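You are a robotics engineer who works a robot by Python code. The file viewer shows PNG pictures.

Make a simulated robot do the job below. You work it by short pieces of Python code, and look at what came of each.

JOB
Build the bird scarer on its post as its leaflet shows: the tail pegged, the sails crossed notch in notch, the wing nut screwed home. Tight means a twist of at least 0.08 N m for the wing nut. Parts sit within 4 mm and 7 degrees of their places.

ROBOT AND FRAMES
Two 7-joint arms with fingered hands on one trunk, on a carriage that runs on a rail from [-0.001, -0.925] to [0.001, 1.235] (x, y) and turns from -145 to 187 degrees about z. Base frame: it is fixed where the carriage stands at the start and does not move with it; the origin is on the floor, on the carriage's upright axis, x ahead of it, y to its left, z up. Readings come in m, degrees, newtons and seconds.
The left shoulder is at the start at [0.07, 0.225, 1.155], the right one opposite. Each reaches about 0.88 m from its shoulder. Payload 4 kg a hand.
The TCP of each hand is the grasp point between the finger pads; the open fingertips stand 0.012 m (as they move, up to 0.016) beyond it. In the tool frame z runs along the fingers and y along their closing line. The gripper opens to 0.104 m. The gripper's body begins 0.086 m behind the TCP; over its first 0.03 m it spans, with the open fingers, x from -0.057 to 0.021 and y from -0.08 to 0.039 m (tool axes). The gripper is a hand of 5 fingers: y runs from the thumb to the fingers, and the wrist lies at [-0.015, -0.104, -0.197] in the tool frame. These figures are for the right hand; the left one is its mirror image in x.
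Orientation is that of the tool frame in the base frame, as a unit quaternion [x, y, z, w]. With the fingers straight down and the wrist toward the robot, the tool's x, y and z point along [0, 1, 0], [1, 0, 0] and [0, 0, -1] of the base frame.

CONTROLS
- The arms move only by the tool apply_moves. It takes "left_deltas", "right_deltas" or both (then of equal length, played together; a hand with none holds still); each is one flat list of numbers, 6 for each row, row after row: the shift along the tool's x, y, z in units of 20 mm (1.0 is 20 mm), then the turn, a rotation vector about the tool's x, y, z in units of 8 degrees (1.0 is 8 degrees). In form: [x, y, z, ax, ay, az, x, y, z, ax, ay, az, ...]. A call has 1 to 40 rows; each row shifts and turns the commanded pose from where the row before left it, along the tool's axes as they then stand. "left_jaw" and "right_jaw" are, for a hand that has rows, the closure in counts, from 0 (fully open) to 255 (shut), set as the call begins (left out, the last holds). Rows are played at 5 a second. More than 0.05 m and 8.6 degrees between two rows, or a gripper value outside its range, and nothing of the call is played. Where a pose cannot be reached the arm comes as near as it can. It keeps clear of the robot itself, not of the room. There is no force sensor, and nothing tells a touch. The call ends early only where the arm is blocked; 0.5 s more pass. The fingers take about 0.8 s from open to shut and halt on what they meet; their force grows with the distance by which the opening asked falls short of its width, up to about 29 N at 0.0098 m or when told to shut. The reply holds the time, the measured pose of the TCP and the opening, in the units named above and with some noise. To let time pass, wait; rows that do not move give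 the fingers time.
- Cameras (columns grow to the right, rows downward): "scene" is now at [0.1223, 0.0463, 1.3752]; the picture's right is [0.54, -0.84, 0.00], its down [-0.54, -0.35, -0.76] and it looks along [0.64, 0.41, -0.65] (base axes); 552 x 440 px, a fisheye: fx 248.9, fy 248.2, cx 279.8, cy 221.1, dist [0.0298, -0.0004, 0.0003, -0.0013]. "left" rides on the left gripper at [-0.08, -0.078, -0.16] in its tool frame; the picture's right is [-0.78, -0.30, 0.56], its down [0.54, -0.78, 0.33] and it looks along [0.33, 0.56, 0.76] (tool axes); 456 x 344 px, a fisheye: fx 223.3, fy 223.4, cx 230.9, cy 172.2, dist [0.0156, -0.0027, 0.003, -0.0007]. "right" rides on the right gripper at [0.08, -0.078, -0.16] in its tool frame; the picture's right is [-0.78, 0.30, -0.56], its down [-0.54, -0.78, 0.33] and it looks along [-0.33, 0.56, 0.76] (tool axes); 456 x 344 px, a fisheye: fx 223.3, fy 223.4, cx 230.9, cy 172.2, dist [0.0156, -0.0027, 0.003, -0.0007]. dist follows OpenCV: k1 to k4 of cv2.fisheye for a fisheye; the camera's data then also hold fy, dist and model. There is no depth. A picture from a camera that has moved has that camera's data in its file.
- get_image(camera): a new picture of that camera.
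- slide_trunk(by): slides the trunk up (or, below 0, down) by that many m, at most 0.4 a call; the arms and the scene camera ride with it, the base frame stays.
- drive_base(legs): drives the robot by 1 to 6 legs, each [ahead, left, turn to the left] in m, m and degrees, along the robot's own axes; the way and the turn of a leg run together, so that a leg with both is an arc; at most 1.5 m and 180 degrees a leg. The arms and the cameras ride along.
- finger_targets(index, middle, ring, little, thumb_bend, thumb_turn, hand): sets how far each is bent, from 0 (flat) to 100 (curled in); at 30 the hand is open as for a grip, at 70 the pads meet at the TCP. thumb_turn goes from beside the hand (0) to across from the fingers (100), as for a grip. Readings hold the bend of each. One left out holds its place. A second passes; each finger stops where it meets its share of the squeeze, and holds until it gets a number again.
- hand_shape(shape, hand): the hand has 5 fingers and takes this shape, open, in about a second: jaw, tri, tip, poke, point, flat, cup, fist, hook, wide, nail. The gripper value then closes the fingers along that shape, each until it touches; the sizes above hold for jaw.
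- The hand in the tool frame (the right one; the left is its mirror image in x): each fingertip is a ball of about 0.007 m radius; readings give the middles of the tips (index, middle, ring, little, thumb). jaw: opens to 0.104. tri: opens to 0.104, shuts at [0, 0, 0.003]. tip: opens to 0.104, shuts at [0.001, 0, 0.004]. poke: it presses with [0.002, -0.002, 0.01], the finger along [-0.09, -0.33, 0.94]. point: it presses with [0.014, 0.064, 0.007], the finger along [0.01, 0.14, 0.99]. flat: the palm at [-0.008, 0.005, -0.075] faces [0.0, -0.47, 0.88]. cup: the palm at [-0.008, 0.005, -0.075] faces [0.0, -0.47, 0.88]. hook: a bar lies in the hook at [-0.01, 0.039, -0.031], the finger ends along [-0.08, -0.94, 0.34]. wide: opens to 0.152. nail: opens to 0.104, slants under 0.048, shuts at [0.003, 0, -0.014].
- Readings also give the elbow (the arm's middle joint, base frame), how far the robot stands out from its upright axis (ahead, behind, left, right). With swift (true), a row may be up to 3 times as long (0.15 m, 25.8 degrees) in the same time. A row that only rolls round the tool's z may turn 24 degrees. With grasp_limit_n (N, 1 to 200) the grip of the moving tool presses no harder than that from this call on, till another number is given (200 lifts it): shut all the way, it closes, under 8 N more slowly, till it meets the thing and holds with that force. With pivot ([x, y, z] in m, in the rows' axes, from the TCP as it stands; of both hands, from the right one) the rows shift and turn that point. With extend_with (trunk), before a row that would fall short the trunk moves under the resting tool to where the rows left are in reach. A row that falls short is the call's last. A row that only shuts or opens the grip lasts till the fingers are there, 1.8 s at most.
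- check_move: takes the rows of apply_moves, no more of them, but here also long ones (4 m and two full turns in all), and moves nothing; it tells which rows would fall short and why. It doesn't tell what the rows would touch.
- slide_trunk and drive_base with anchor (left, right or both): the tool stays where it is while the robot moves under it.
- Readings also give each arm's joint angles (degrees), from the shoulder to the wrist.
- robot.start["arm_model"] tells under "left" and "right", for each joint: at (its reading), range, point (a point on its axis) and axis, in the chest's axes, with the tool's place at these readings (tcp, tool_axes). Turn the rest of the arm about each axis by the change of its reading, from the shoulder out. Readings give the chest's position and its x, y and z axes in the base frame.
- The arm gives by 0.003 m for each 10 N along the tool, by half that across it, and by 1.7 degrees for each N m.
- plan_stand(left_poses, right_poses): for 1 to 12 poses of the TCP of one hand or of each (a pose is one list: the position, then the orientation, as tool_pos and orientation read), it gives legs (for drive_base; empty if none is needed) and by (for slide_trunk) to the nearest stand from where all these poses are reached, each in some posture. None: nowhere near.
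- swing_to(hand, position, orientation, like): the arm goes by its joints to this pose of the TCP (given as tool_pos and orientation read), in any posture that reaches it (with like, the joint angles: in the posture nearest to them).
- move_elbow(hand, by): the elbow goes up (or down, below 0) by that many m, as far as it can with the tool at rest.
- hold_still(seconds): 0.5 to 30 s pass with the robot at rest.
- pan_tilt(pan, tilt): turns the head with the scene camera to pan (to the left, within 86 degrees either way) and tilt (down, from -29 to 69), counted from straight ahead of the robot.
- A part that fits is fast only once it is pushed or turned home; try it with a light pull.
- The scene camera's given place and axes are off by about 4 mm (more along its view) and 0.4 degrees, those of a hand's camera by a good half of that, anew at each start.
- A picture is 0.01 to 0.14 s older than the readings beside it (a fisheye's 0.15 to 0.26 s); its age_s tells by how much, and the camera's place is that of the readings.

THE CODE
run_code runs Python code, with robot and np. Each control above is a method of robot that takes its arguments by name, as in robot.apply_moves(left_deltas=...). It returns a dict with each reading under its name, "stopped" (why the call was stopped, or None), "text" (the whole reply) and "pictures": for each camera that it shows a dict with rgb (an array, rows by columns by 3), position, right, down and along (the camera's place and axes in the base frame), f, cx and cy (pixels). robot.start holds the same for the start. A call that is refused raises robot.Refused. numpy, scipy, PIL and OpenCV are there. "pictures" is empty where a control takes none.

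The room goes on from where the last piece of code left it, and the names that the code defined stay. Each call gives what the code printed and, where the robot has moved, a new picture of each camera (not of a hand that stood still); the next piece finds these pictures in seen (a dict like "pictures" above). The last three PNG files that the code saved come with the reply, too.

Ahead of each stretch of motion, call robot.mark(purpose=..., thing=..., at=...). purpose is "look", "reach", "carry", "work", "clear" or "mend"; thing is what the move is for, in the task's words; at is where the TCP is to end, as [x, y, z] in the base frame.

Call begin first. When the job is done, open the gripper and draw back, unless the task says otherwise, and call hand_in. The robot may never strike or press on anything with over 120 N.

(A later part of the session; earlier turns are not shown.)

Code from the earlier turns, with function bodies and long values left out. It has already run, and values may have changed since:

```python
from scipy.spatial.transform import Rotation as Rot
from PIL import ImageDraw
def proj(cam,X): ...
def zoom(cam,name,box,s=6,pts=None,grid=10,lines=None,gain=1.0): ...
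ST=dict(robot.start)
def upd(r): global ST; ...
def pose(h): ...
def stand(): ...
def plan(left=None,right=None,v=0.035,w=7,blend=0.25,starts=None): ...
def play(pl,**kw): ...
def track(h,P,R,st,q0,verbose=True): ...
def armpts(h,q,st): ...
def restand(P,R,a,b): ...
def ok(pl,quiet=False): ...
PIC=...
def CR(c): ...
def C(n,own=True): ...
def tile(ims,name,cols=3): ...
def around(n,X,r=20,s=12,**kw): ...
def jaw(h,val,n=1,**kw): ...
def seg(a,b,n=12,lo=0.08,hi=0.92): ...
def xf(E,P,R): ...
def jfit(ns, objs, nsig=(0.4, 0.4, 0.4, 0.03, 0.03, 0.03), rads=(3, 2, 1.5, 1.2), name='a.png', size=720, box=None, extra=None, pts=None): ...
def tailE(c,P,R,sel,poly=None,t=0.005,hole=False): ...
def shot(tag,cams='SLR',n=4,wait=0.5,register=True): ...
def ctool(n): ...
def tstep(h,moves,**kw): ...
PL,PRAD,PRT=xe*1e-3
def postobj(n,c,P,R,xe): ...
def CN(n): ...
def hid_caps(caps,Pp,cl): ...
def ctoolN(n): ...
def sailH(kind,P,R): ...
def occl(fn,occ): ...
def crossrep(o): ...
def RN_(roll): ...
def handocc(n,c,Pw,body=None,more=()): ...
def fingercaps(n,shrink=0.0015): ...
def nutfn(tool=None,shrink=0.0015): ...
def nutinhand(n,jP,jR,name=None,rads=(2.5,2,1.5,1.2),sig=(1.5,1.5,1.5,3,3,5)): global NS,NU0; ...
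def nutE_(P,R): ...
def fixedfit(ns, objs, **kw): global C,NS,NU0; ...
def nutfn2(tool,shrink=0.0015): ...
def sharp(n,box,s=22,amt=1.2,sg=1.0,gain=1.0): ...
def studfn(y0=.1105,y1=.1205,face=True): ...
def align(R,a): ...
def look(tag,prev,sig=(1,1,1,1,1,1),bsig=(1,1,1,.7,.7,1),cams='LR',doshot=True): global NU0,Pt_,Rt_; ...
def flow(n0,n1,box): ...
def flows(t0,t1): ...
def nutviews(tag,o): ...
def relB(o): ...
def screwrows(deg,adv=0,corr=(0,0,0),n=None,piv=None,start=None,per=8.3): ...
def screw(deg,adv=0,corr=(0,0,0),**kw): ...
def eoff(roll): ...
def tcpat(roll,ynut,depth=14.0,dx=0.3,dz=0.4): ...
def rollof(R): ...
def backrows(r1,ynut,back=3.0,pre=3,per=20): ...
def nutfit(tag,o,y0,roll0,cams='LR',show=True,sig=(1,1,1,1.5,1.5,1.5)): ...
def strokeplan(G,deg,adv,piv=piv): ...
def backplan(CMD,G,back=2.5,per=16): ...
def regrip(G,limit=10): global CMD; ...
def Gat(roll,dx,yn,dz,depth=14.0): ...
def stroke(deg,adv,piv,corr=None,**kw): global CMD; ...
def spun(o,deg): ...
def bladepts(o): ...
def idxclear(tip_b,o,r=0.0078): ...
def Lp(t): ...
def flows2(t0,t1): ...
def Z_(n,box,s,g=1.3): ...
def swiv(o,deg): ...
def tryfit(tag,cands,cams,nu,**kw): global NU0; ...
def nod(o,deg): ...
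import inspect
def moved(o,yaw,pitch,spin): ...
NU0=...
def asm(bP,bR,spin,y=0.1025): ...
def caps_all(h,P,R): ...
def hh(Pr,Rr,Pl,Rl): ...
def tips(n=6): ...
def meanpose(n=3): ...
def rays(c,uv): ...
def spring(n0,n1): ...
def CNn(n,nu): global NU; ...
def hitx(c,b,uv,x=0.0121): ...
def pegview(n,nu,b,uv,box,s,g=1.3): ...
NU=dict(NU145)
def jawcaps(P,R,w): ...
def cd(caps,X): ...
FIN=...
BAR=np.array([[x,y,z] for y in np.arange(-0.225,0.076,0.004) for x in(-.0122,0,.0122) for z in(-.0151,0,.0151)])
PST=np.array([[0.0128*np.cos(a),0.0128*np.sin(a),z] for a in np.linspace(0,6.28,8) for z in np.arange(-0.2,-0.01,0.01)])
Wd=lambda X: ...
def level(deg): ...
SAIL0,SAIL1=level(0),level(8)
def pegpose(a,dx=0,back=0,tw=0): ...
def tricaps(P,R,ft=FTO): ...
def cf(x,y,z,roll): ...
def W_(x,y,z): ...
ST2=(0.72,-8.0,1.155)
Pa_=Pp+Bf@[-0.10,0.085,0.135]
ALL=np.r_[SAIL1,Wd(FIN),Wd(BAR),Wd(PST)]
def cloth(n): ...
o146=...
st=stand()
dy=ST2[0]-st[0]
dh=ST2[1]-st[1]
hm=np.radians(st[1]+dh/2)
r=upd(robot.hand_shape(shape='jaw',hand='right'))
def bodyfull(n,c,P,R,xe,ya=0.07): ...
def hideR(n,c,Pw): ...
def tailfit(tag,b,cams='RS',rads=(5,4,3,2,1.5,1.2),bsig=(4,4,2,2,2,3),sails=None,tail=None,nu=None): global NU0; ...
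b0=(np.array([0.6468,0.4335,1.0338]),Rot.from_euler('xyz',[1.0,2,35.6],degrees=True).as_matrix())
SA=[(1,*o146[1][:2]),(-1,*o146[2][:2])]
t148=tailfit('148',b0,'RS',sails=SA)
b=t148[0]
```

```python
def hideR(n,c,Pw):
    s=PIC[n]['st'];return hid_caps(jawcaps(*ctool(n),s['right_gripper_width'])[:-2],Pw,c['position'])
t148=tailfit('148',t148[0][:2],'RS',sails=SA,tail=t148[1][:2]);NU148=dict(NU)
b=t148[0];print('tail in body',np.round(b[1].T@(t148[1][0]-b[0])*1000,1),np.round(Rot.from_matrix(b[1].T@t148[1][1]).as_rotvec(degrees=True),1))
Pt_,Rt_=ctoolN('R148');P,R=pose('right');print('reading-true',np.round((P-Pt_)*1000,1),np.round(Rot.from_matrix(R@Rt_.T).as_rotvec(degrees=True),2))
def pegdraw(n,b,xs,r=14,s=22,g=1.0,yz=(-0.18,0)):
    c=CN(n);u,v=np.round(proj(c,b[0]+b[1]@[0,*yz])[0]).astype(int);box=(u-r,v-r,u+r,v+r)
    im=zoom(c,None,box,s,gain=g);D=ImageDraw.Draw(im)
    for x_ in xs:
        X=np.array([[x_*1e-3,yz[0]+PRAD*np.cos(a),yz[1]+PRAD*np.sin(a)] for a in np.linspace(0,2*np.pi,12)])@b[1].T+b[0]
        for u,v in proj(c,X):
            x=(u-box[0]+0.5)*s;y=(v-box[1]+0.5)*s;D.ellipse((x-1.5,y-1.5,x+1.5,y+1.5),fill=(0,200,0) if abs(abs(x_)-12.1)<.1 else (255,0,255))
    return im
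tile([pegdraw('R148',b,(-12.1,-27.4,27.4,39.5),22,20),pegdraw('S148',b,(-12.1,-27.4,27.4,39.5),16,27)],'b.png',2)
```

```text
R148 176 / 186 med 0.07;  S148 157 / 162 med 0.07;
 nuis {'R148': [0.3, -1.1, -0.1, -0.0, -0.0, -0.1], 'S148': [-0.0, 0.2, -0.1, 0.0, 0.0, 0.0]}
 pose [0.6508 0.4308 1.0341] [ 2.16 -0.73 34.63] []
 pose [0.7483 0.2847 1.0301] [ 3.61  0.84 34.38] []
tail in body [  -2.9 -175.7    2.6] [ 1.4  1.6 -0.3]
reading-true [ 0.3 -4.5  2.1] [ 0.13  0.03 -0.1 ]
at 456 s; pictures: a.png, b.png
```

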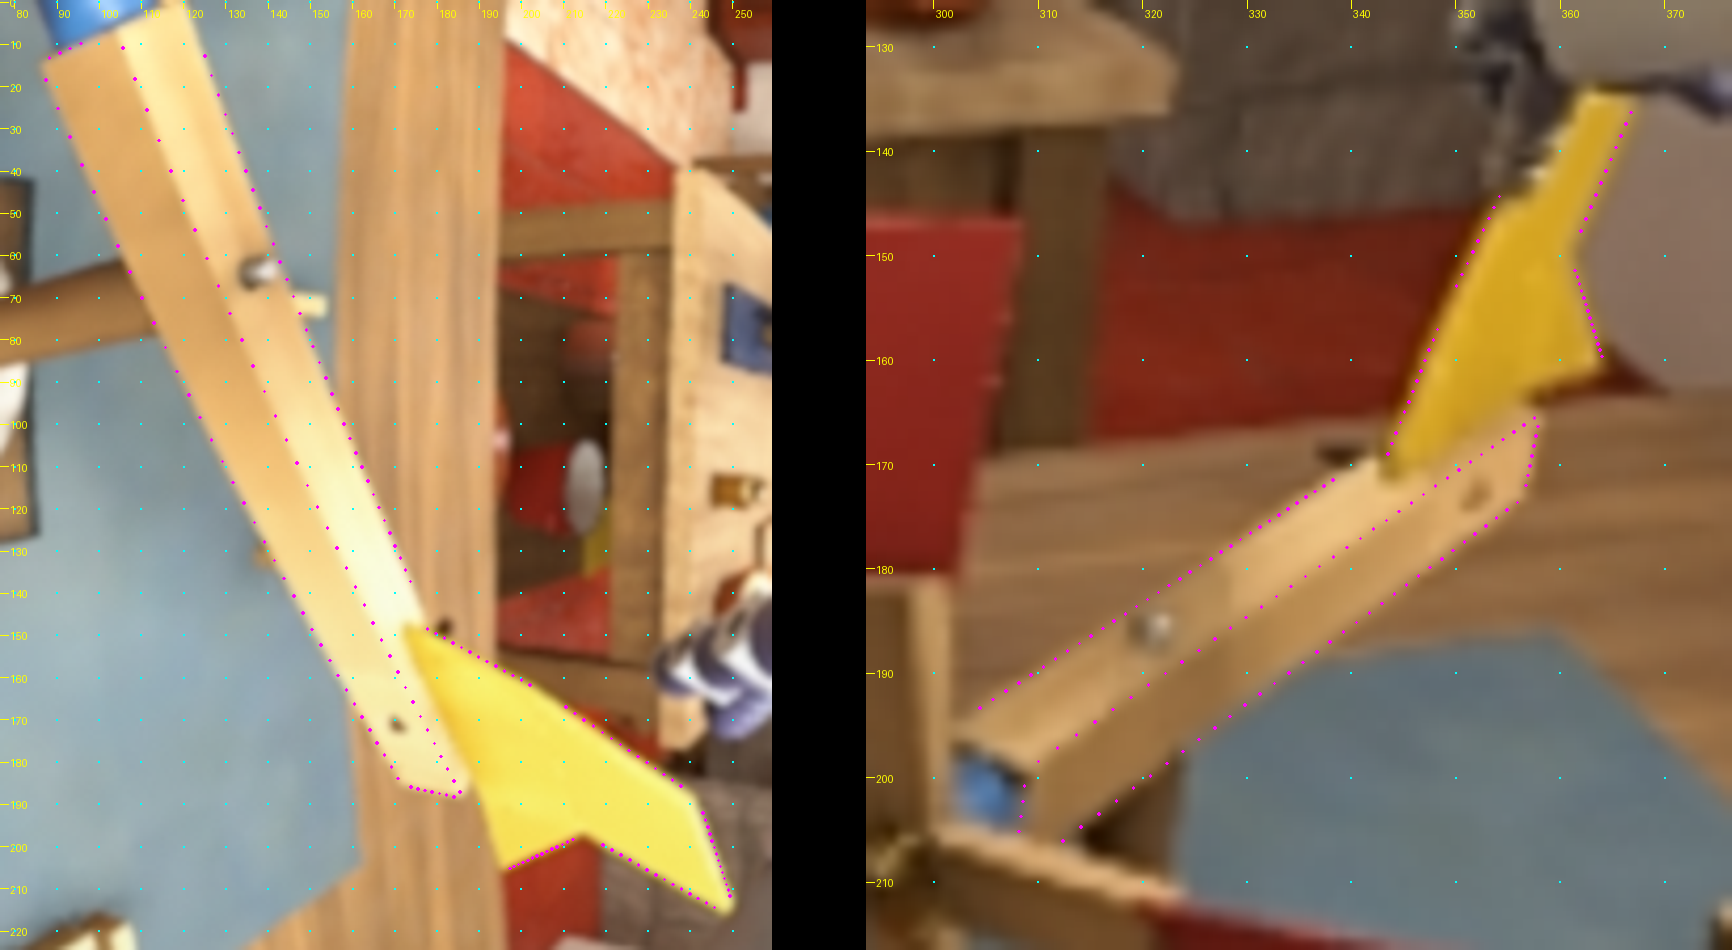

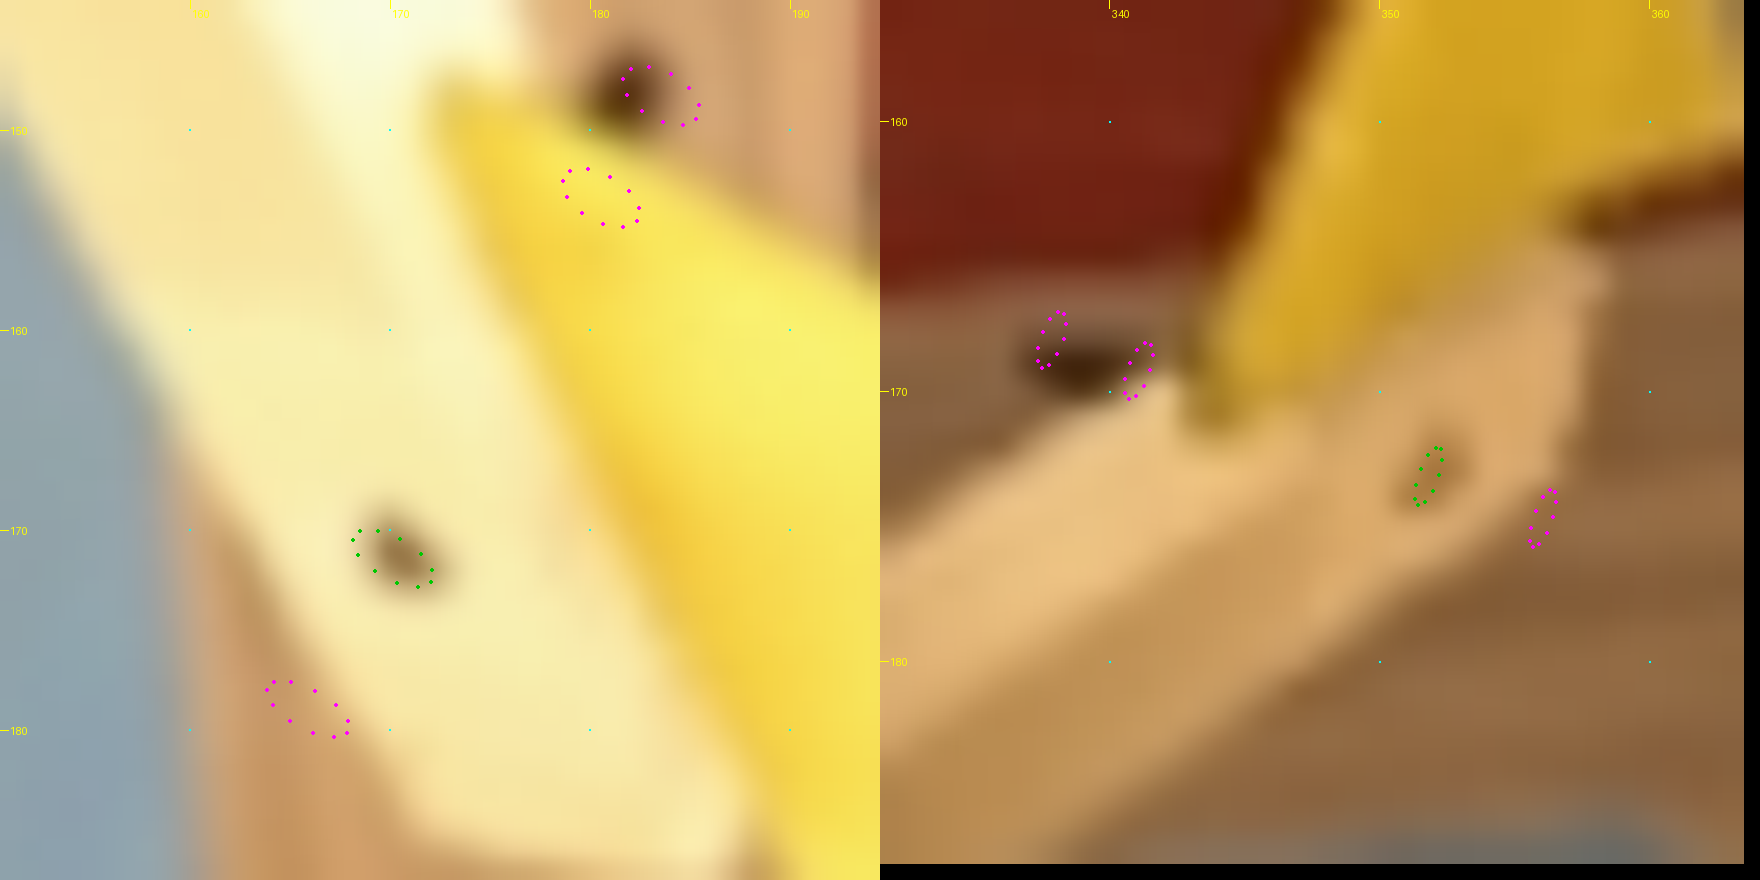

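```python
Bf=Rot.from_euler('xyz',[2.0,0,34.6],degrees=True).as_matrix();ub=Bf[:,1].copy();AX=-ub
PG=np.array([0.751,0.2835,1.0285]);O=PG+Bf@[0,0.18,0];off=P-Pt_
ALL=np.r_[SAIL1,Wd(FIN),Wd(BAR),Wd(PST)]
Pq,Rq=pegpose(46,0.003,0.032)
w1=(Pq-Rq[:,2]*0.055-Bf[:,0]*0.008,Rq)
pl=plan(right=[(w1[0]+off,Rq),(Pq+off,Rq)],v=0.025)
print(ok(pl));st=stand();qs,e=track('right',*pl['right'],st,ST['right_joint angles'])
cl_=[]
for p_,r_,q_ in zip(*pl['right'],qs):
    o_=armpts('right',q_,st);cl_.append((cd(jawcaps(p_-off,r_,0.104),ALL),cd([(o_[3],o_[5],.05)],ALL)))
print(cl_,np.round(qs[-1]))
assert min(c_[0] for c_ in cl_)>=20 and ok(pl,True)
robot.mark(purpose='mend',thing='peg',at=(Pq+off).tolist())
r=play(pl);print(r['stopped'])
shot('149','SLR',wait=0)
t149=tailfit('149',t148[0][:2],'RS',sails=SA,tail=t148[1][:2],nu=NU148,rads=(4,3,2,1.5,1.2));NU149=dict(NU)
b=t149[0];print('tail in body',np.round(b[1].T@(t149[1][0]-b[0])*1000,1),np.round(Rot.from_matrix(b[1].T@t149[1][1]).as_rotvec(degrees=True),1))
Pt_,Rt_=ctoolN('R149');P,R=pose('right');print('reading-true',np.round((P-Pt_)*1000,1),np.round(Rot.from_matrix(R@Rt_.T).as_rotvec(degrees=True),2))
print('hole centre in tool',np.round(Rt_.T@(b[0]+b[1]@[0,-.18,0]-Pt_)*1000,1),'by tail',np.round(Rt_.T@(t149[1][0]-Pt_)*1000,1),'axis',np.round(np.degrees(Rt_.T@b[1][:,0]),1))
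tile([pegdraw('R149',b,(-12.1,-27.4,27.4,39.5),30,15),around('L149',PG,30,15,gain=1.3)],'b.png',2)
```

```text
right 9 rows ok
True
[(102, 184), (94, 175), (80, 159), (65, 139), (54, 120), (50, 102), (48, 90), (44, 89), (39, 94), (36, 97)] [ 85.  39. -70.  68.  53. -55. -26.]
right at [0.7426 0.2971 1.0589] err mm [-0.2  0.5 -0.3] deg [ 0.  -0.2  0.1] w 0.1041 q [ 83.  39. -68.  69.  51. -56. -26.]
None
S149 1231 [-2.08  0.83  0.94  0.06  0.01 -0.04] [0.33 0.17 0.27 0.01 0.01 0.01]
L149 176 [-0.17 -1.35 -0.2  -0.02 -0.08 -0.13] [0.88 0.66 0.93 0.03 0.04 0.03]
R149 456 [ 0.47 -2.53  0.2   0.   -0.08 -0.2 ] [0.48 0.33 0.57 0.02 0.02 0.02]
  R149 83 / 100 med 0.07;  S149 77 / 86 med 0.08;
 nuis {'R149': [0.4, -0.6, -0.2, 0.0, 0.0, -0.0], 'S149': [-0.0, 0.0, -0.1, -0.0, 0.0, 0.0]}
 pose [0.6524 0.4296 1.0334] [ 1.96 -0.4  34.39] []
 pose [0.748  0.2841 1.03  ] [ 3.63  0.7  34.51] []
tail in body [  -3.4 -174.     2.6] [1.7 1.1 0.1]
reading-true [-0.7 -2.7  0.7] [ 0.12 -0.12 -0.01]
hole centre in tool [ 6.2 -1.8 37.2] by tail [ 8.5 -5.1 31.1] axis [-0.5 57.3 -0.1]
at 458 s; pictures: scene, right, a.png, b.png
```

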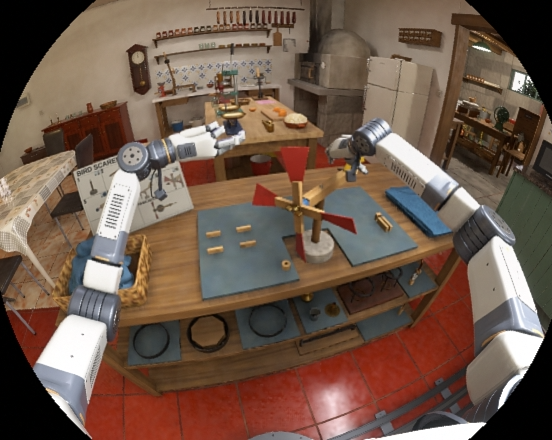

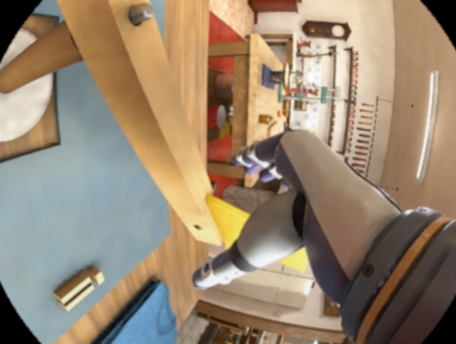

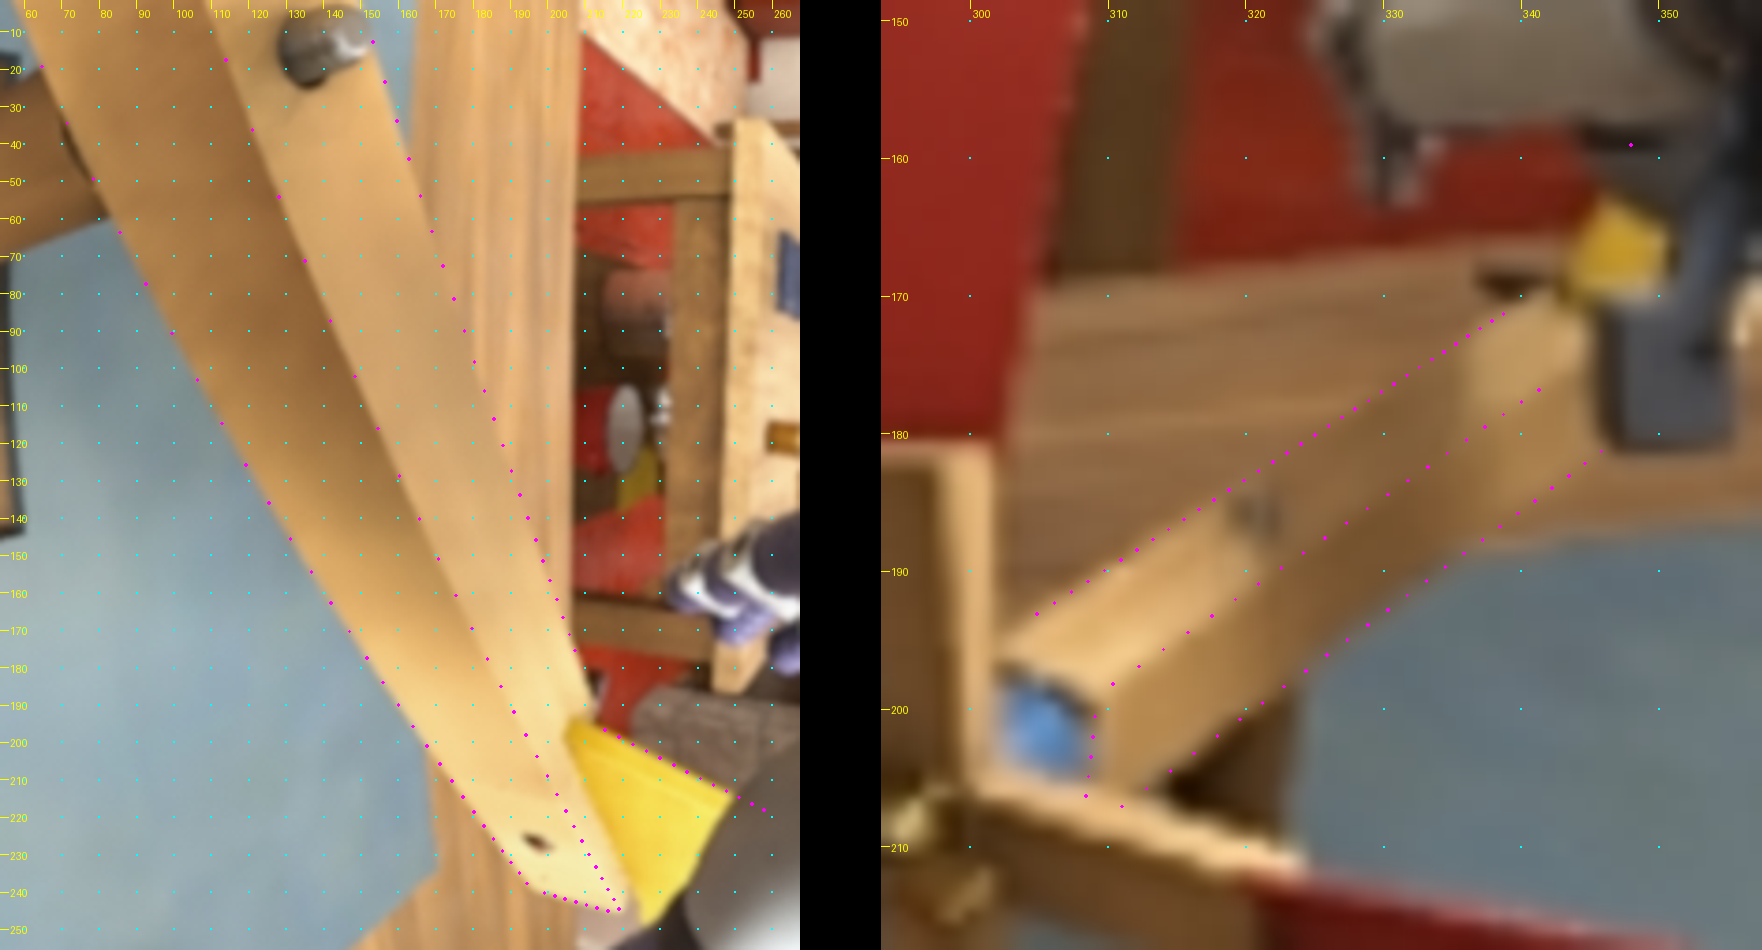

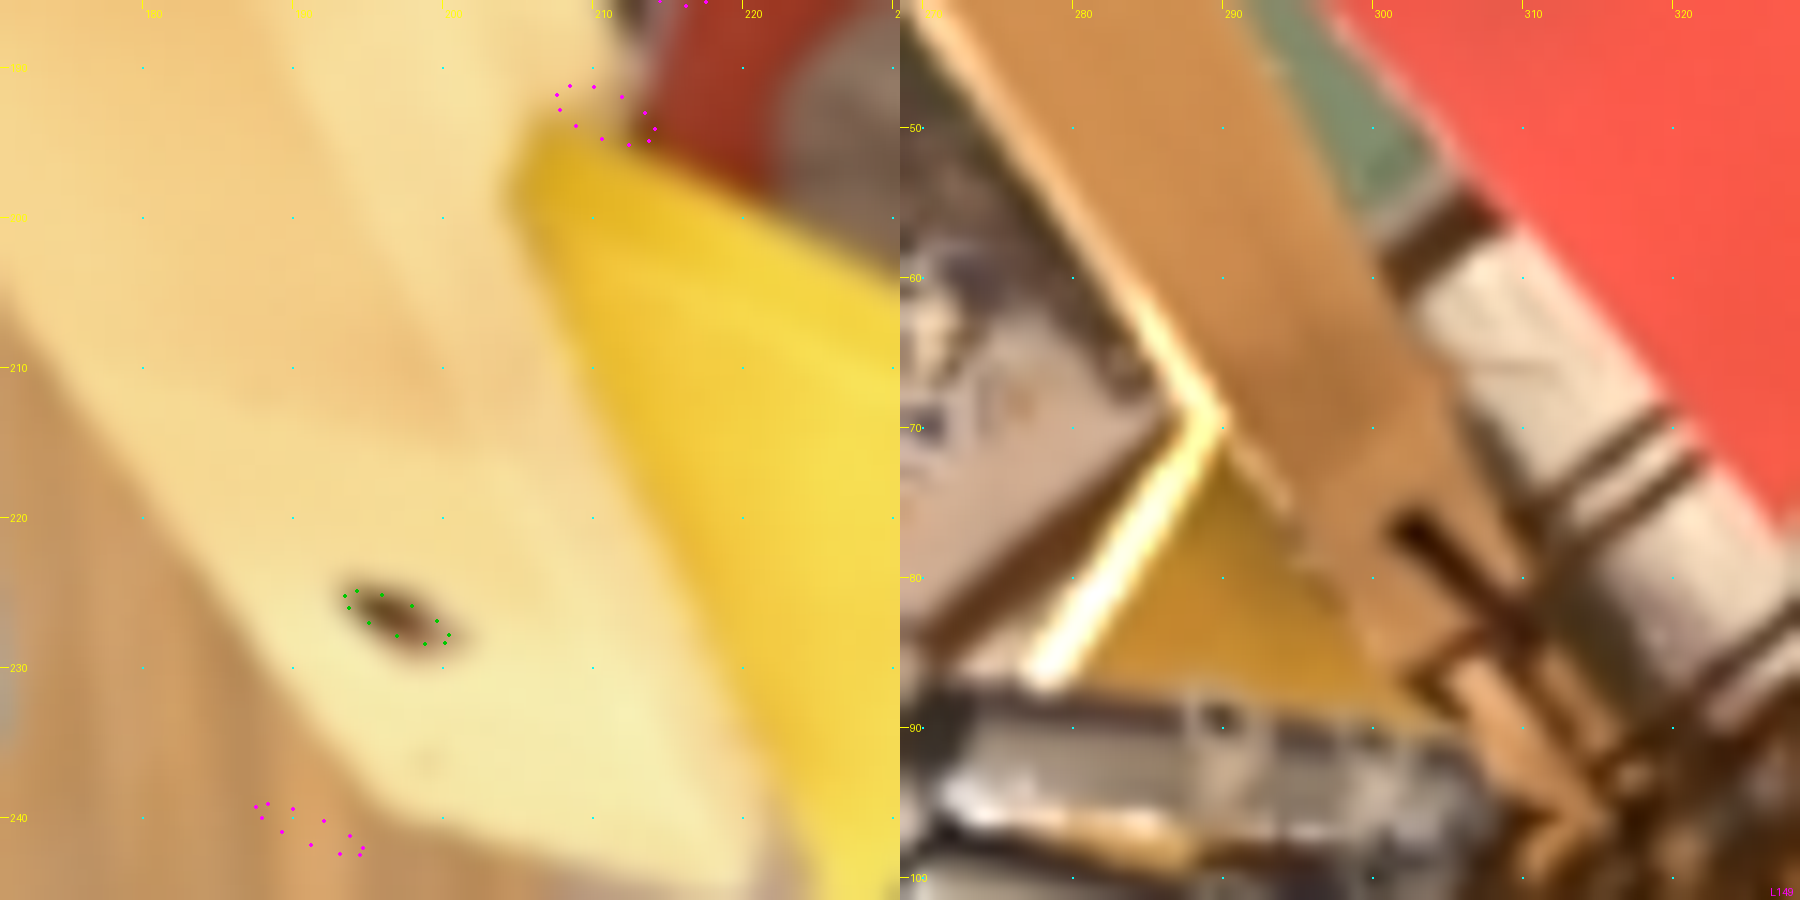

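```python
def tri3(obs):
    A_=np.zeros((3,3));b_=np.zeros(3);L=[]
    for c,uv in obs:
        d=CR(c)@rays(c,np.array([uv],float))[0];M=np.eye(3)-np.outer(d,d);w=1/max(0.25,np.linalg.norm(c['position']-PG))**2;A_+=w*M;b_+=w*M@c['position'];L.append((c['position'],M))
    X=np.linalg.solve(A_,b_);return X,[round(np.linalg.norm(M@(X-p))*1000,1) for p,M in L]
obs=[(C('R148'),(170.5,171.4)),(C('R149'),(196.9,226.8)),(C('S148'),(351.9,173.1))]
Pq,Rq=ctool('R149')
for o_ in (obs[:2],obs[1:],obs):
    X,e=tri3(o_);Xc=X+Bf[:,0]*0.0121;print(np.round(Xc,4),e,'centre in tool',np.round(Rq.T@(Xc-Pq)*1000,1))
# far entry seen by left camera, shifted to the near face
cL=dict(C('L149'));cL['position']=cL['position']-Bf[:,0]*0.0242
X,e=tri3(obs+[(cL,(302.3,76.6))]);Xc=X+Bf[:,0]*0.0121;print(np.round(Xc,4),e,np.round(Rq.T@(Xc-Pq)*1000,1))
# raw readings only
X,e=tri3([(C('R148',False),(170.5,171.4)),(C('R149',False),(196.9,226.8))]);Xc=X+Bf[:,0]*0.0121;c=C('R149',False);print('raw',np.round(Xc,4),e,np.round(R.T@(Xc-P)*1000,1))
tile([Z_('L149',(240,40,330,130),10,1.2),Z_('S149',(315,140,375,200),15,1.2)],'a.png',2)
```

```text
[0.7534 0.2813 1.0275] [np.float64(0.4), np.float64(0.2)] centre in tool [ 6.6 -2.1 35.9]
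[0.7264 0.3009 1.0423] [np.float64(0.0), np.float64(0.2)] centre in tool [ 19.  -13.2   3.4]
[0.7536 0.2813 1.0274] [np.float64(0.4), np.float64(0.2), np.float64(1.3)] centre in tool [ 6.6 -2.  36.1]
[0.7519 0.2823 1.0285] [np.float64(0.5), np.float64(0.4), np.float64(1.5), np.float64(1.2)] [ 7.1 -2.8 34. ]
raw [0.7564 0.2766 1.0259] [np.float64(1.6), np.float64(0.7)] [ 5.2 -0.4 40.9]
at 458 s; pictures: a.png
```

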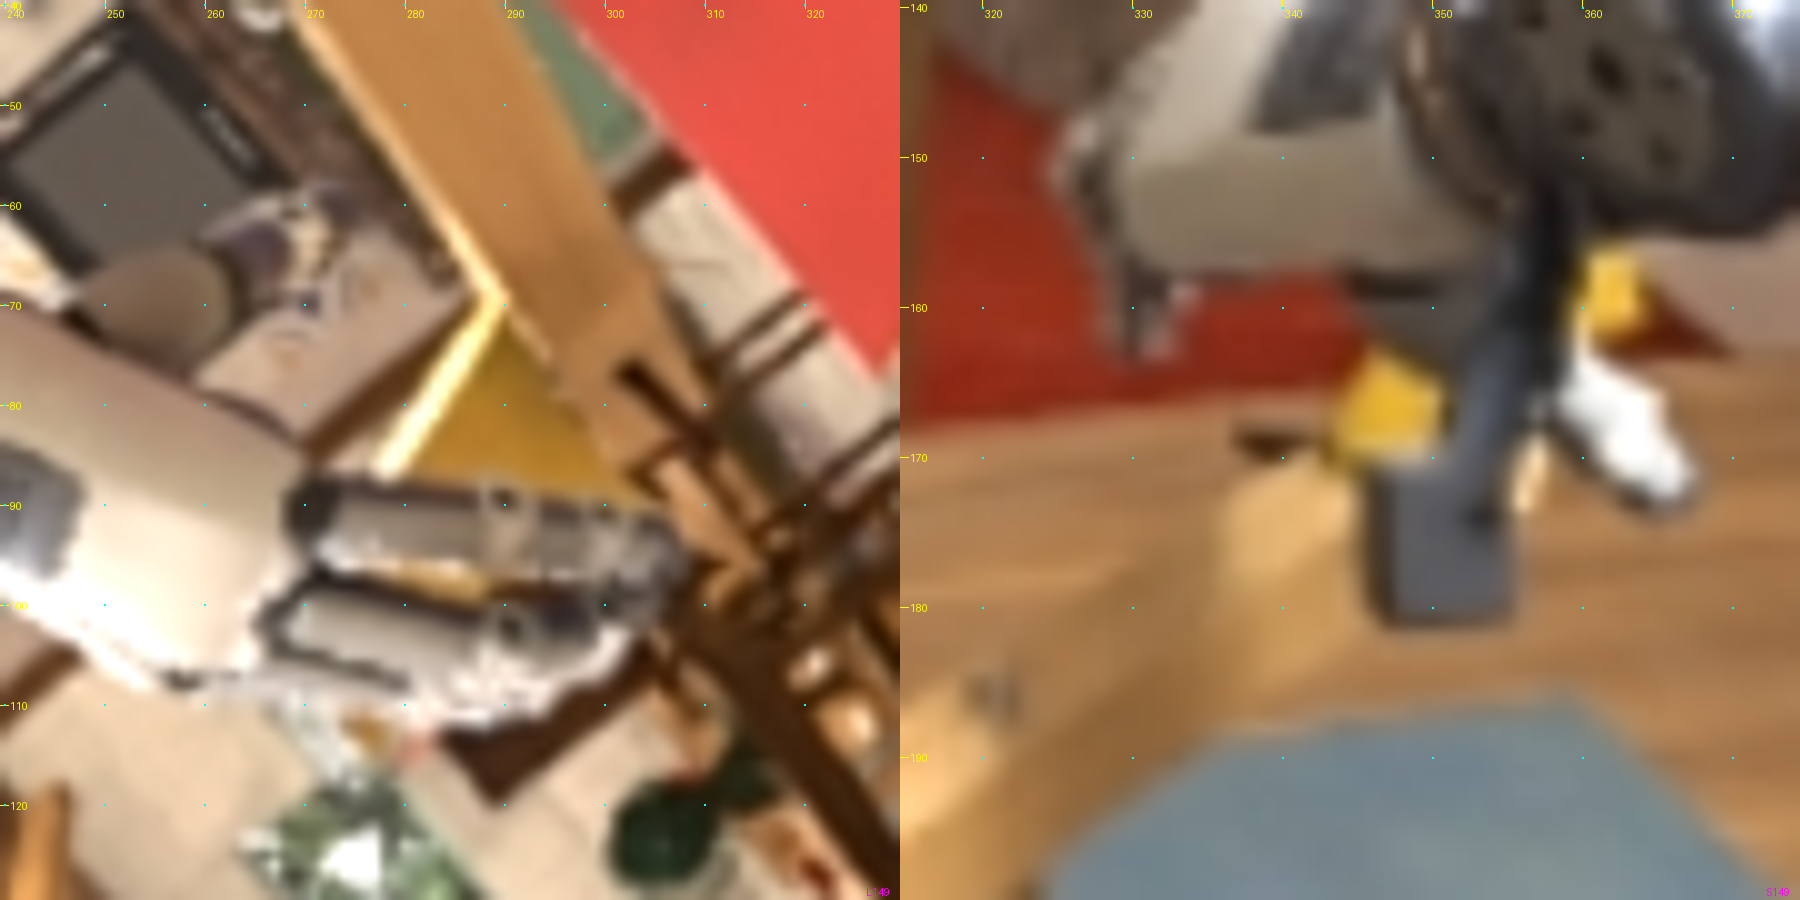

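```python
P,R=pose('right');d=np.array([1.2,-3.5,34.3])
pl={'right':(np.array([P+R@(d*np.array([min(1,t*2),min(1,t*2),t]))*1e-3 for t in (0,0.2,0.55,0.85,1)]),np.array([R]*5))}
assert ok(pl)
robot.mark(purpose='mend',thing='peg',at=pl['right'][0][-1].tolist())
r=play(pl);print(r['stopped'])
shot('150','LR',wait=0)
jaw('right',76,1,grasp_limit_n=5)
shot('151','LRS',wait=0.5)
tile([Z_('L150',(270,50,340,120),9,1.2),Z_('L151',(270,50,340,120),9,1.2),Z_('S151',(315,140,375,200),10.5,1.2),Z_('R150',(165,140,305,300),4.2,1.0),Z_('R151',(165,140,305,300),4.2,1.0)],'c.png',3)
```

```text
right 4 rows ok
right at [0.7531 0.2745 1.032 ] err mm [ 0.2 -1.7 -1.4] deg [ 0.1 -0.   0. ] w 0.1041 q [ 82.  39. -69.  64.  53. -51. -29.]
None
L150 210 [ 0.18 -1.82 -0.17 -0.05 -0.1  -0.1 ] [0.88 0.52 0.93 0.03 0.04 0.03]
R150 400 [-0.33 -2.07  1.34 -0.15 -0.01 -0.04] [0.48 0.36 0.49 0.02 0.02 0.02]
right width 0.0703 [43.0, 41.0, 42.0, 44.0, 44.0, 99.0] [[6.6, 42.3, 4.5], [-11.3, 44.2, 3.6], [-28.4, 43.9, 0.2], [-41.8, 41.8, -12.0], [-0.3, -38.7, 3.6]]
L151 207 [ 0.2  -1.12 -0.61 -0.07 -0.07 -0.11] [0.91 0.55 0.92 0.03 0.04 0.03]
R151 391 [ 0.06 -2.6   1.59 -0.16 -0.   -0.07] [0.48 0.31 0.49 0.02 0.02 0.02]
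S151 1220 [-2.35  1.05  0.96  0.07  0.03 -0.05] [0.31 0.16 0.26 0.01 0.01 0.01]
at 461 s; pictures: scene, right, c.png
```

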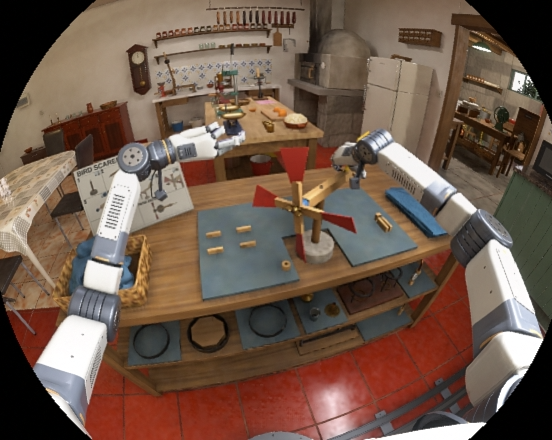

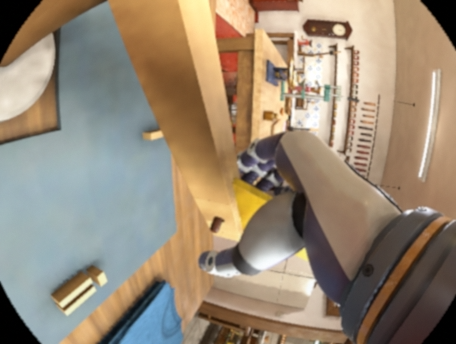

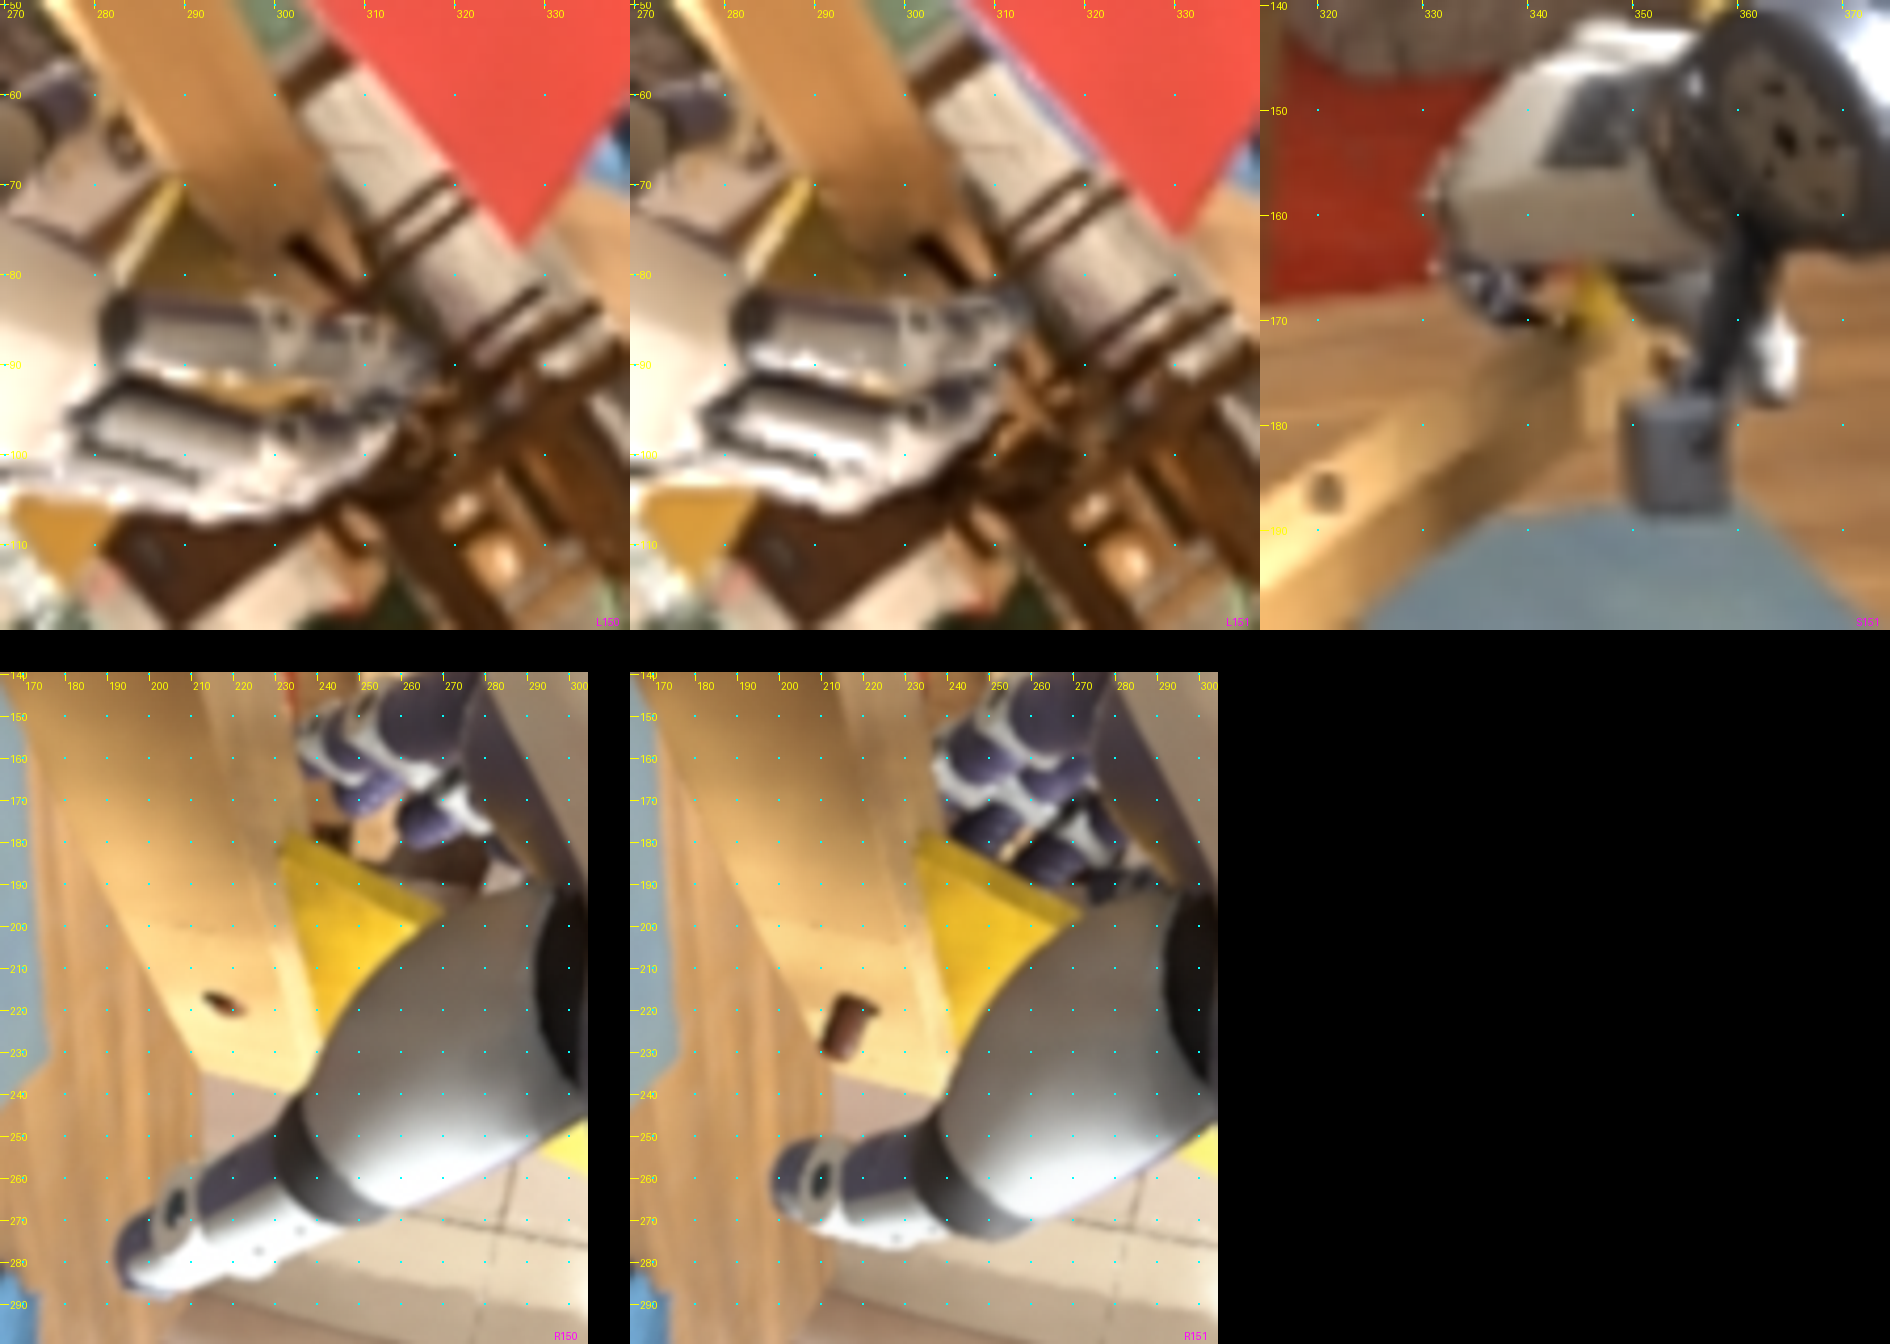

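```python
def pegmeas(tag,prev,nu,cams='RS',marks=(-12.1,-17.1,-22.1,-27.4)):
    t=tailfit(tag,prev[0][:2],cams,sails=SA,tail=prev[1][:2],nu=nu,rads=(4,3,2,1.5,1.2),bsig=(2,2,2,1.5,1.5,1.5));b=t[0]
    Pq,Rq=ctoolN('R'+tag);print('hole centre in tool',np.round(Rq.T@(b[0]+b[1]@[0,-.18,0]-Pq)*1000,1))
    c=CN('R'+tag);u,v=np.round(proj(c,b[0]+b[1]@[-.02,-.18,0])[0]).astype(int);box=(u-16,v-16,u+16,v+16);s=28
    im=zoom(c,None,box,s,gain=1.0);raw=im.copy();D=ImageDraw.Draw(im)
    for x_ in marks:
        X=np.array([[x_*1e-3,-.18+PRAD*np.cos(a),PRAD*np.sin(a)] for a in np.linspace(0,2*np.pi,16)])@b[1].T+b[0]
        for u,v in proj(c,X):
            x=(u-box[0]+0.5)*s;y=(v-box[1]+0.5)*s;D.ellipse((x-2,y-2,x+2,y+2),fill=(0,200,0) if x_ in(marks[0],marks[-1]) else (0,0,255))
    tile([im,raw],'b.png',2);return t
t151=pegmeas('151',t149,NU149);NU151=dict(NU)
print(np.round(np.array(ST['right_fingertips'])*1000,1).tolist())
```

```text
R151 67 / 75 med 0.08;  S151 88 / 94 med 0.07;
 nuis {'R151': [1.2, -2.5, 1.0, 0.0, 0.0, -0.1], 'S151': [-0.1, 0.5, -0.5, 0.0, 0.0, 0.0]}
 pose [0.653  0.4295 1.0329] [ 2.15 -0.48 34.42] []
 pose [0.7497 0.2829 1.0291] [ 3.43  1.22 34.53] []
hole centre in tool [3.5 1.8 3.1]
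[[6.2, 42.6, 4.0], [-11.3, 44.2, 3.6], [-28.4, 43.9, 0.2], [-41.8, 41.8, -12.0], [0.2, -44.6, 2.9]]
at 461 s; pictures: a.png, b.png
```

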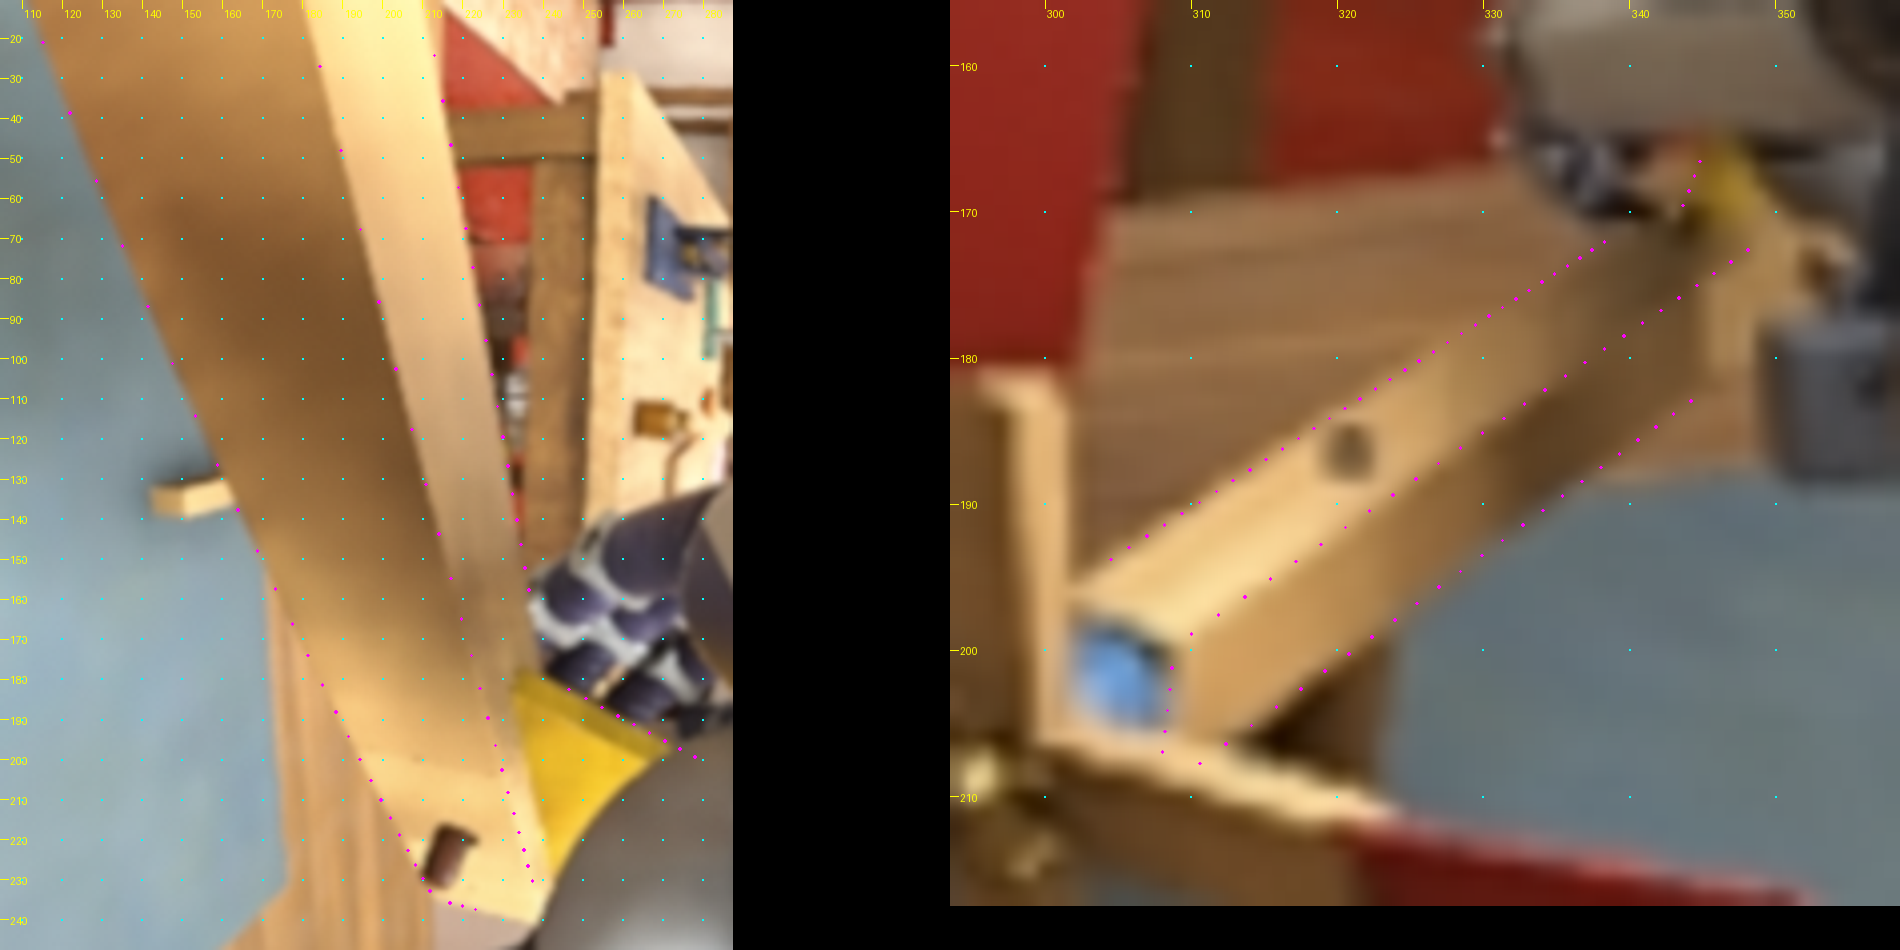

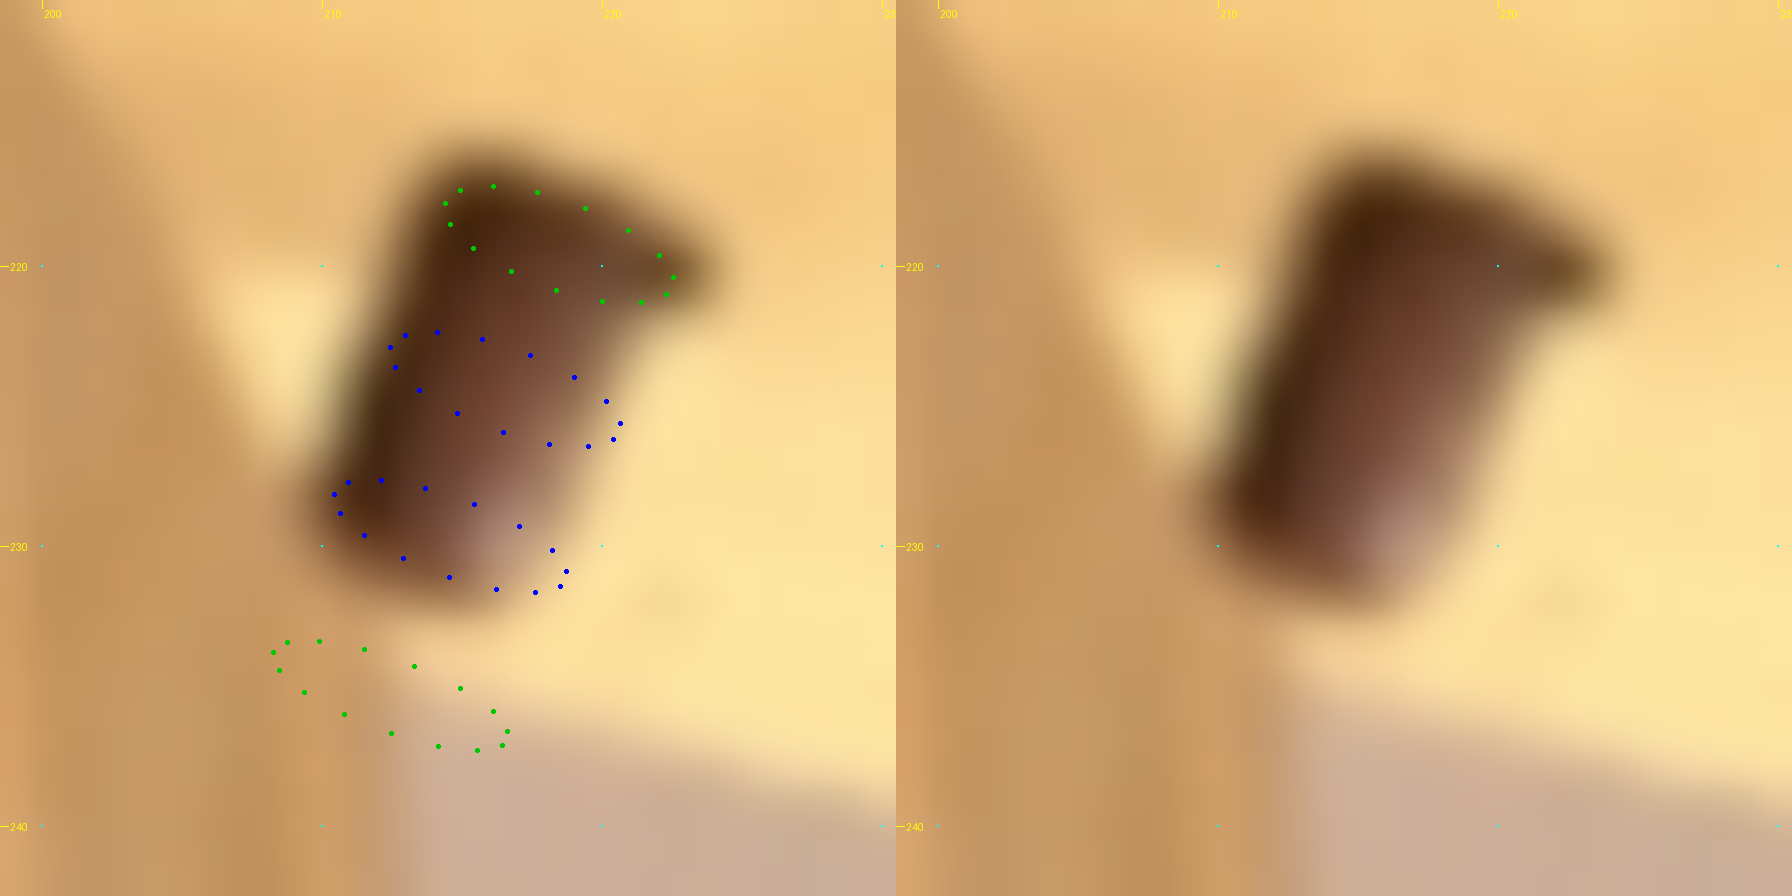

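```python
P,R=pose('right')
robot.mark(purpose='mend',thing='peg',at=(P+R@[0,-0.0058,0]).tolist())
tstep('right',[((0,-4.0,0),(0,0,0),2),((0,-1.8,0),(0,0,0),2)])
shot('152','LRS',wait=0)
t152=pegmeas('152',t151,NU151);NU152=dict(NU)
print(np.round(np.array(ST['right_fingertips'])*1000,1).tolist())
```

```text
right moved mm [-4.7 -1.4  0. ] at [0.7483 0.273  1.0322] w 0.0746 t 461.9
L152 173 [ 0.12 -1.2  -0.07 -0.05 -0.12 -0.12] [0.93 0.65 0.89 0.03 0.04 0.03]
R152 424 [-1.74 -2.09  1.17 -0.03 -0.02 -0.1 ] [0.47 0.34 0.46 0.02 0.02 0.02]
S152 1254 [-2.07  0.92  0.99  0.06  0.   -0.05] [0.35 0.17 0.26 0.01 0.01 0.01]
  R152 76 / 77 med 0.11;  S152 89 / 97 med 0.08;
 nuis {'R152': [-1.0, -0.2, 0.4, 0.0, 0.1, -0.0], 'S152': [-0.1, 0.1, 0.0, -0.0, -0.0, 0.0]}
 pose [0.6527 0.4298 1.033 ] [ 1.87 -0.55 33.67] []
 pose [0.7454 0.2826 1.0301] [ 3.37  0.65 35.63] []
hole centre in tool [4.9 5.5 1.4]
[[6.2, 42.6, 4.0], [-11.3, 44.2, 3.6], [-28.4, 43.9, 0.2], [-41.8, 41.8, -12.0], [0.2, -44.6, 2.9]]
at 462 s; pictures: scene, right, a.png, b.png
```

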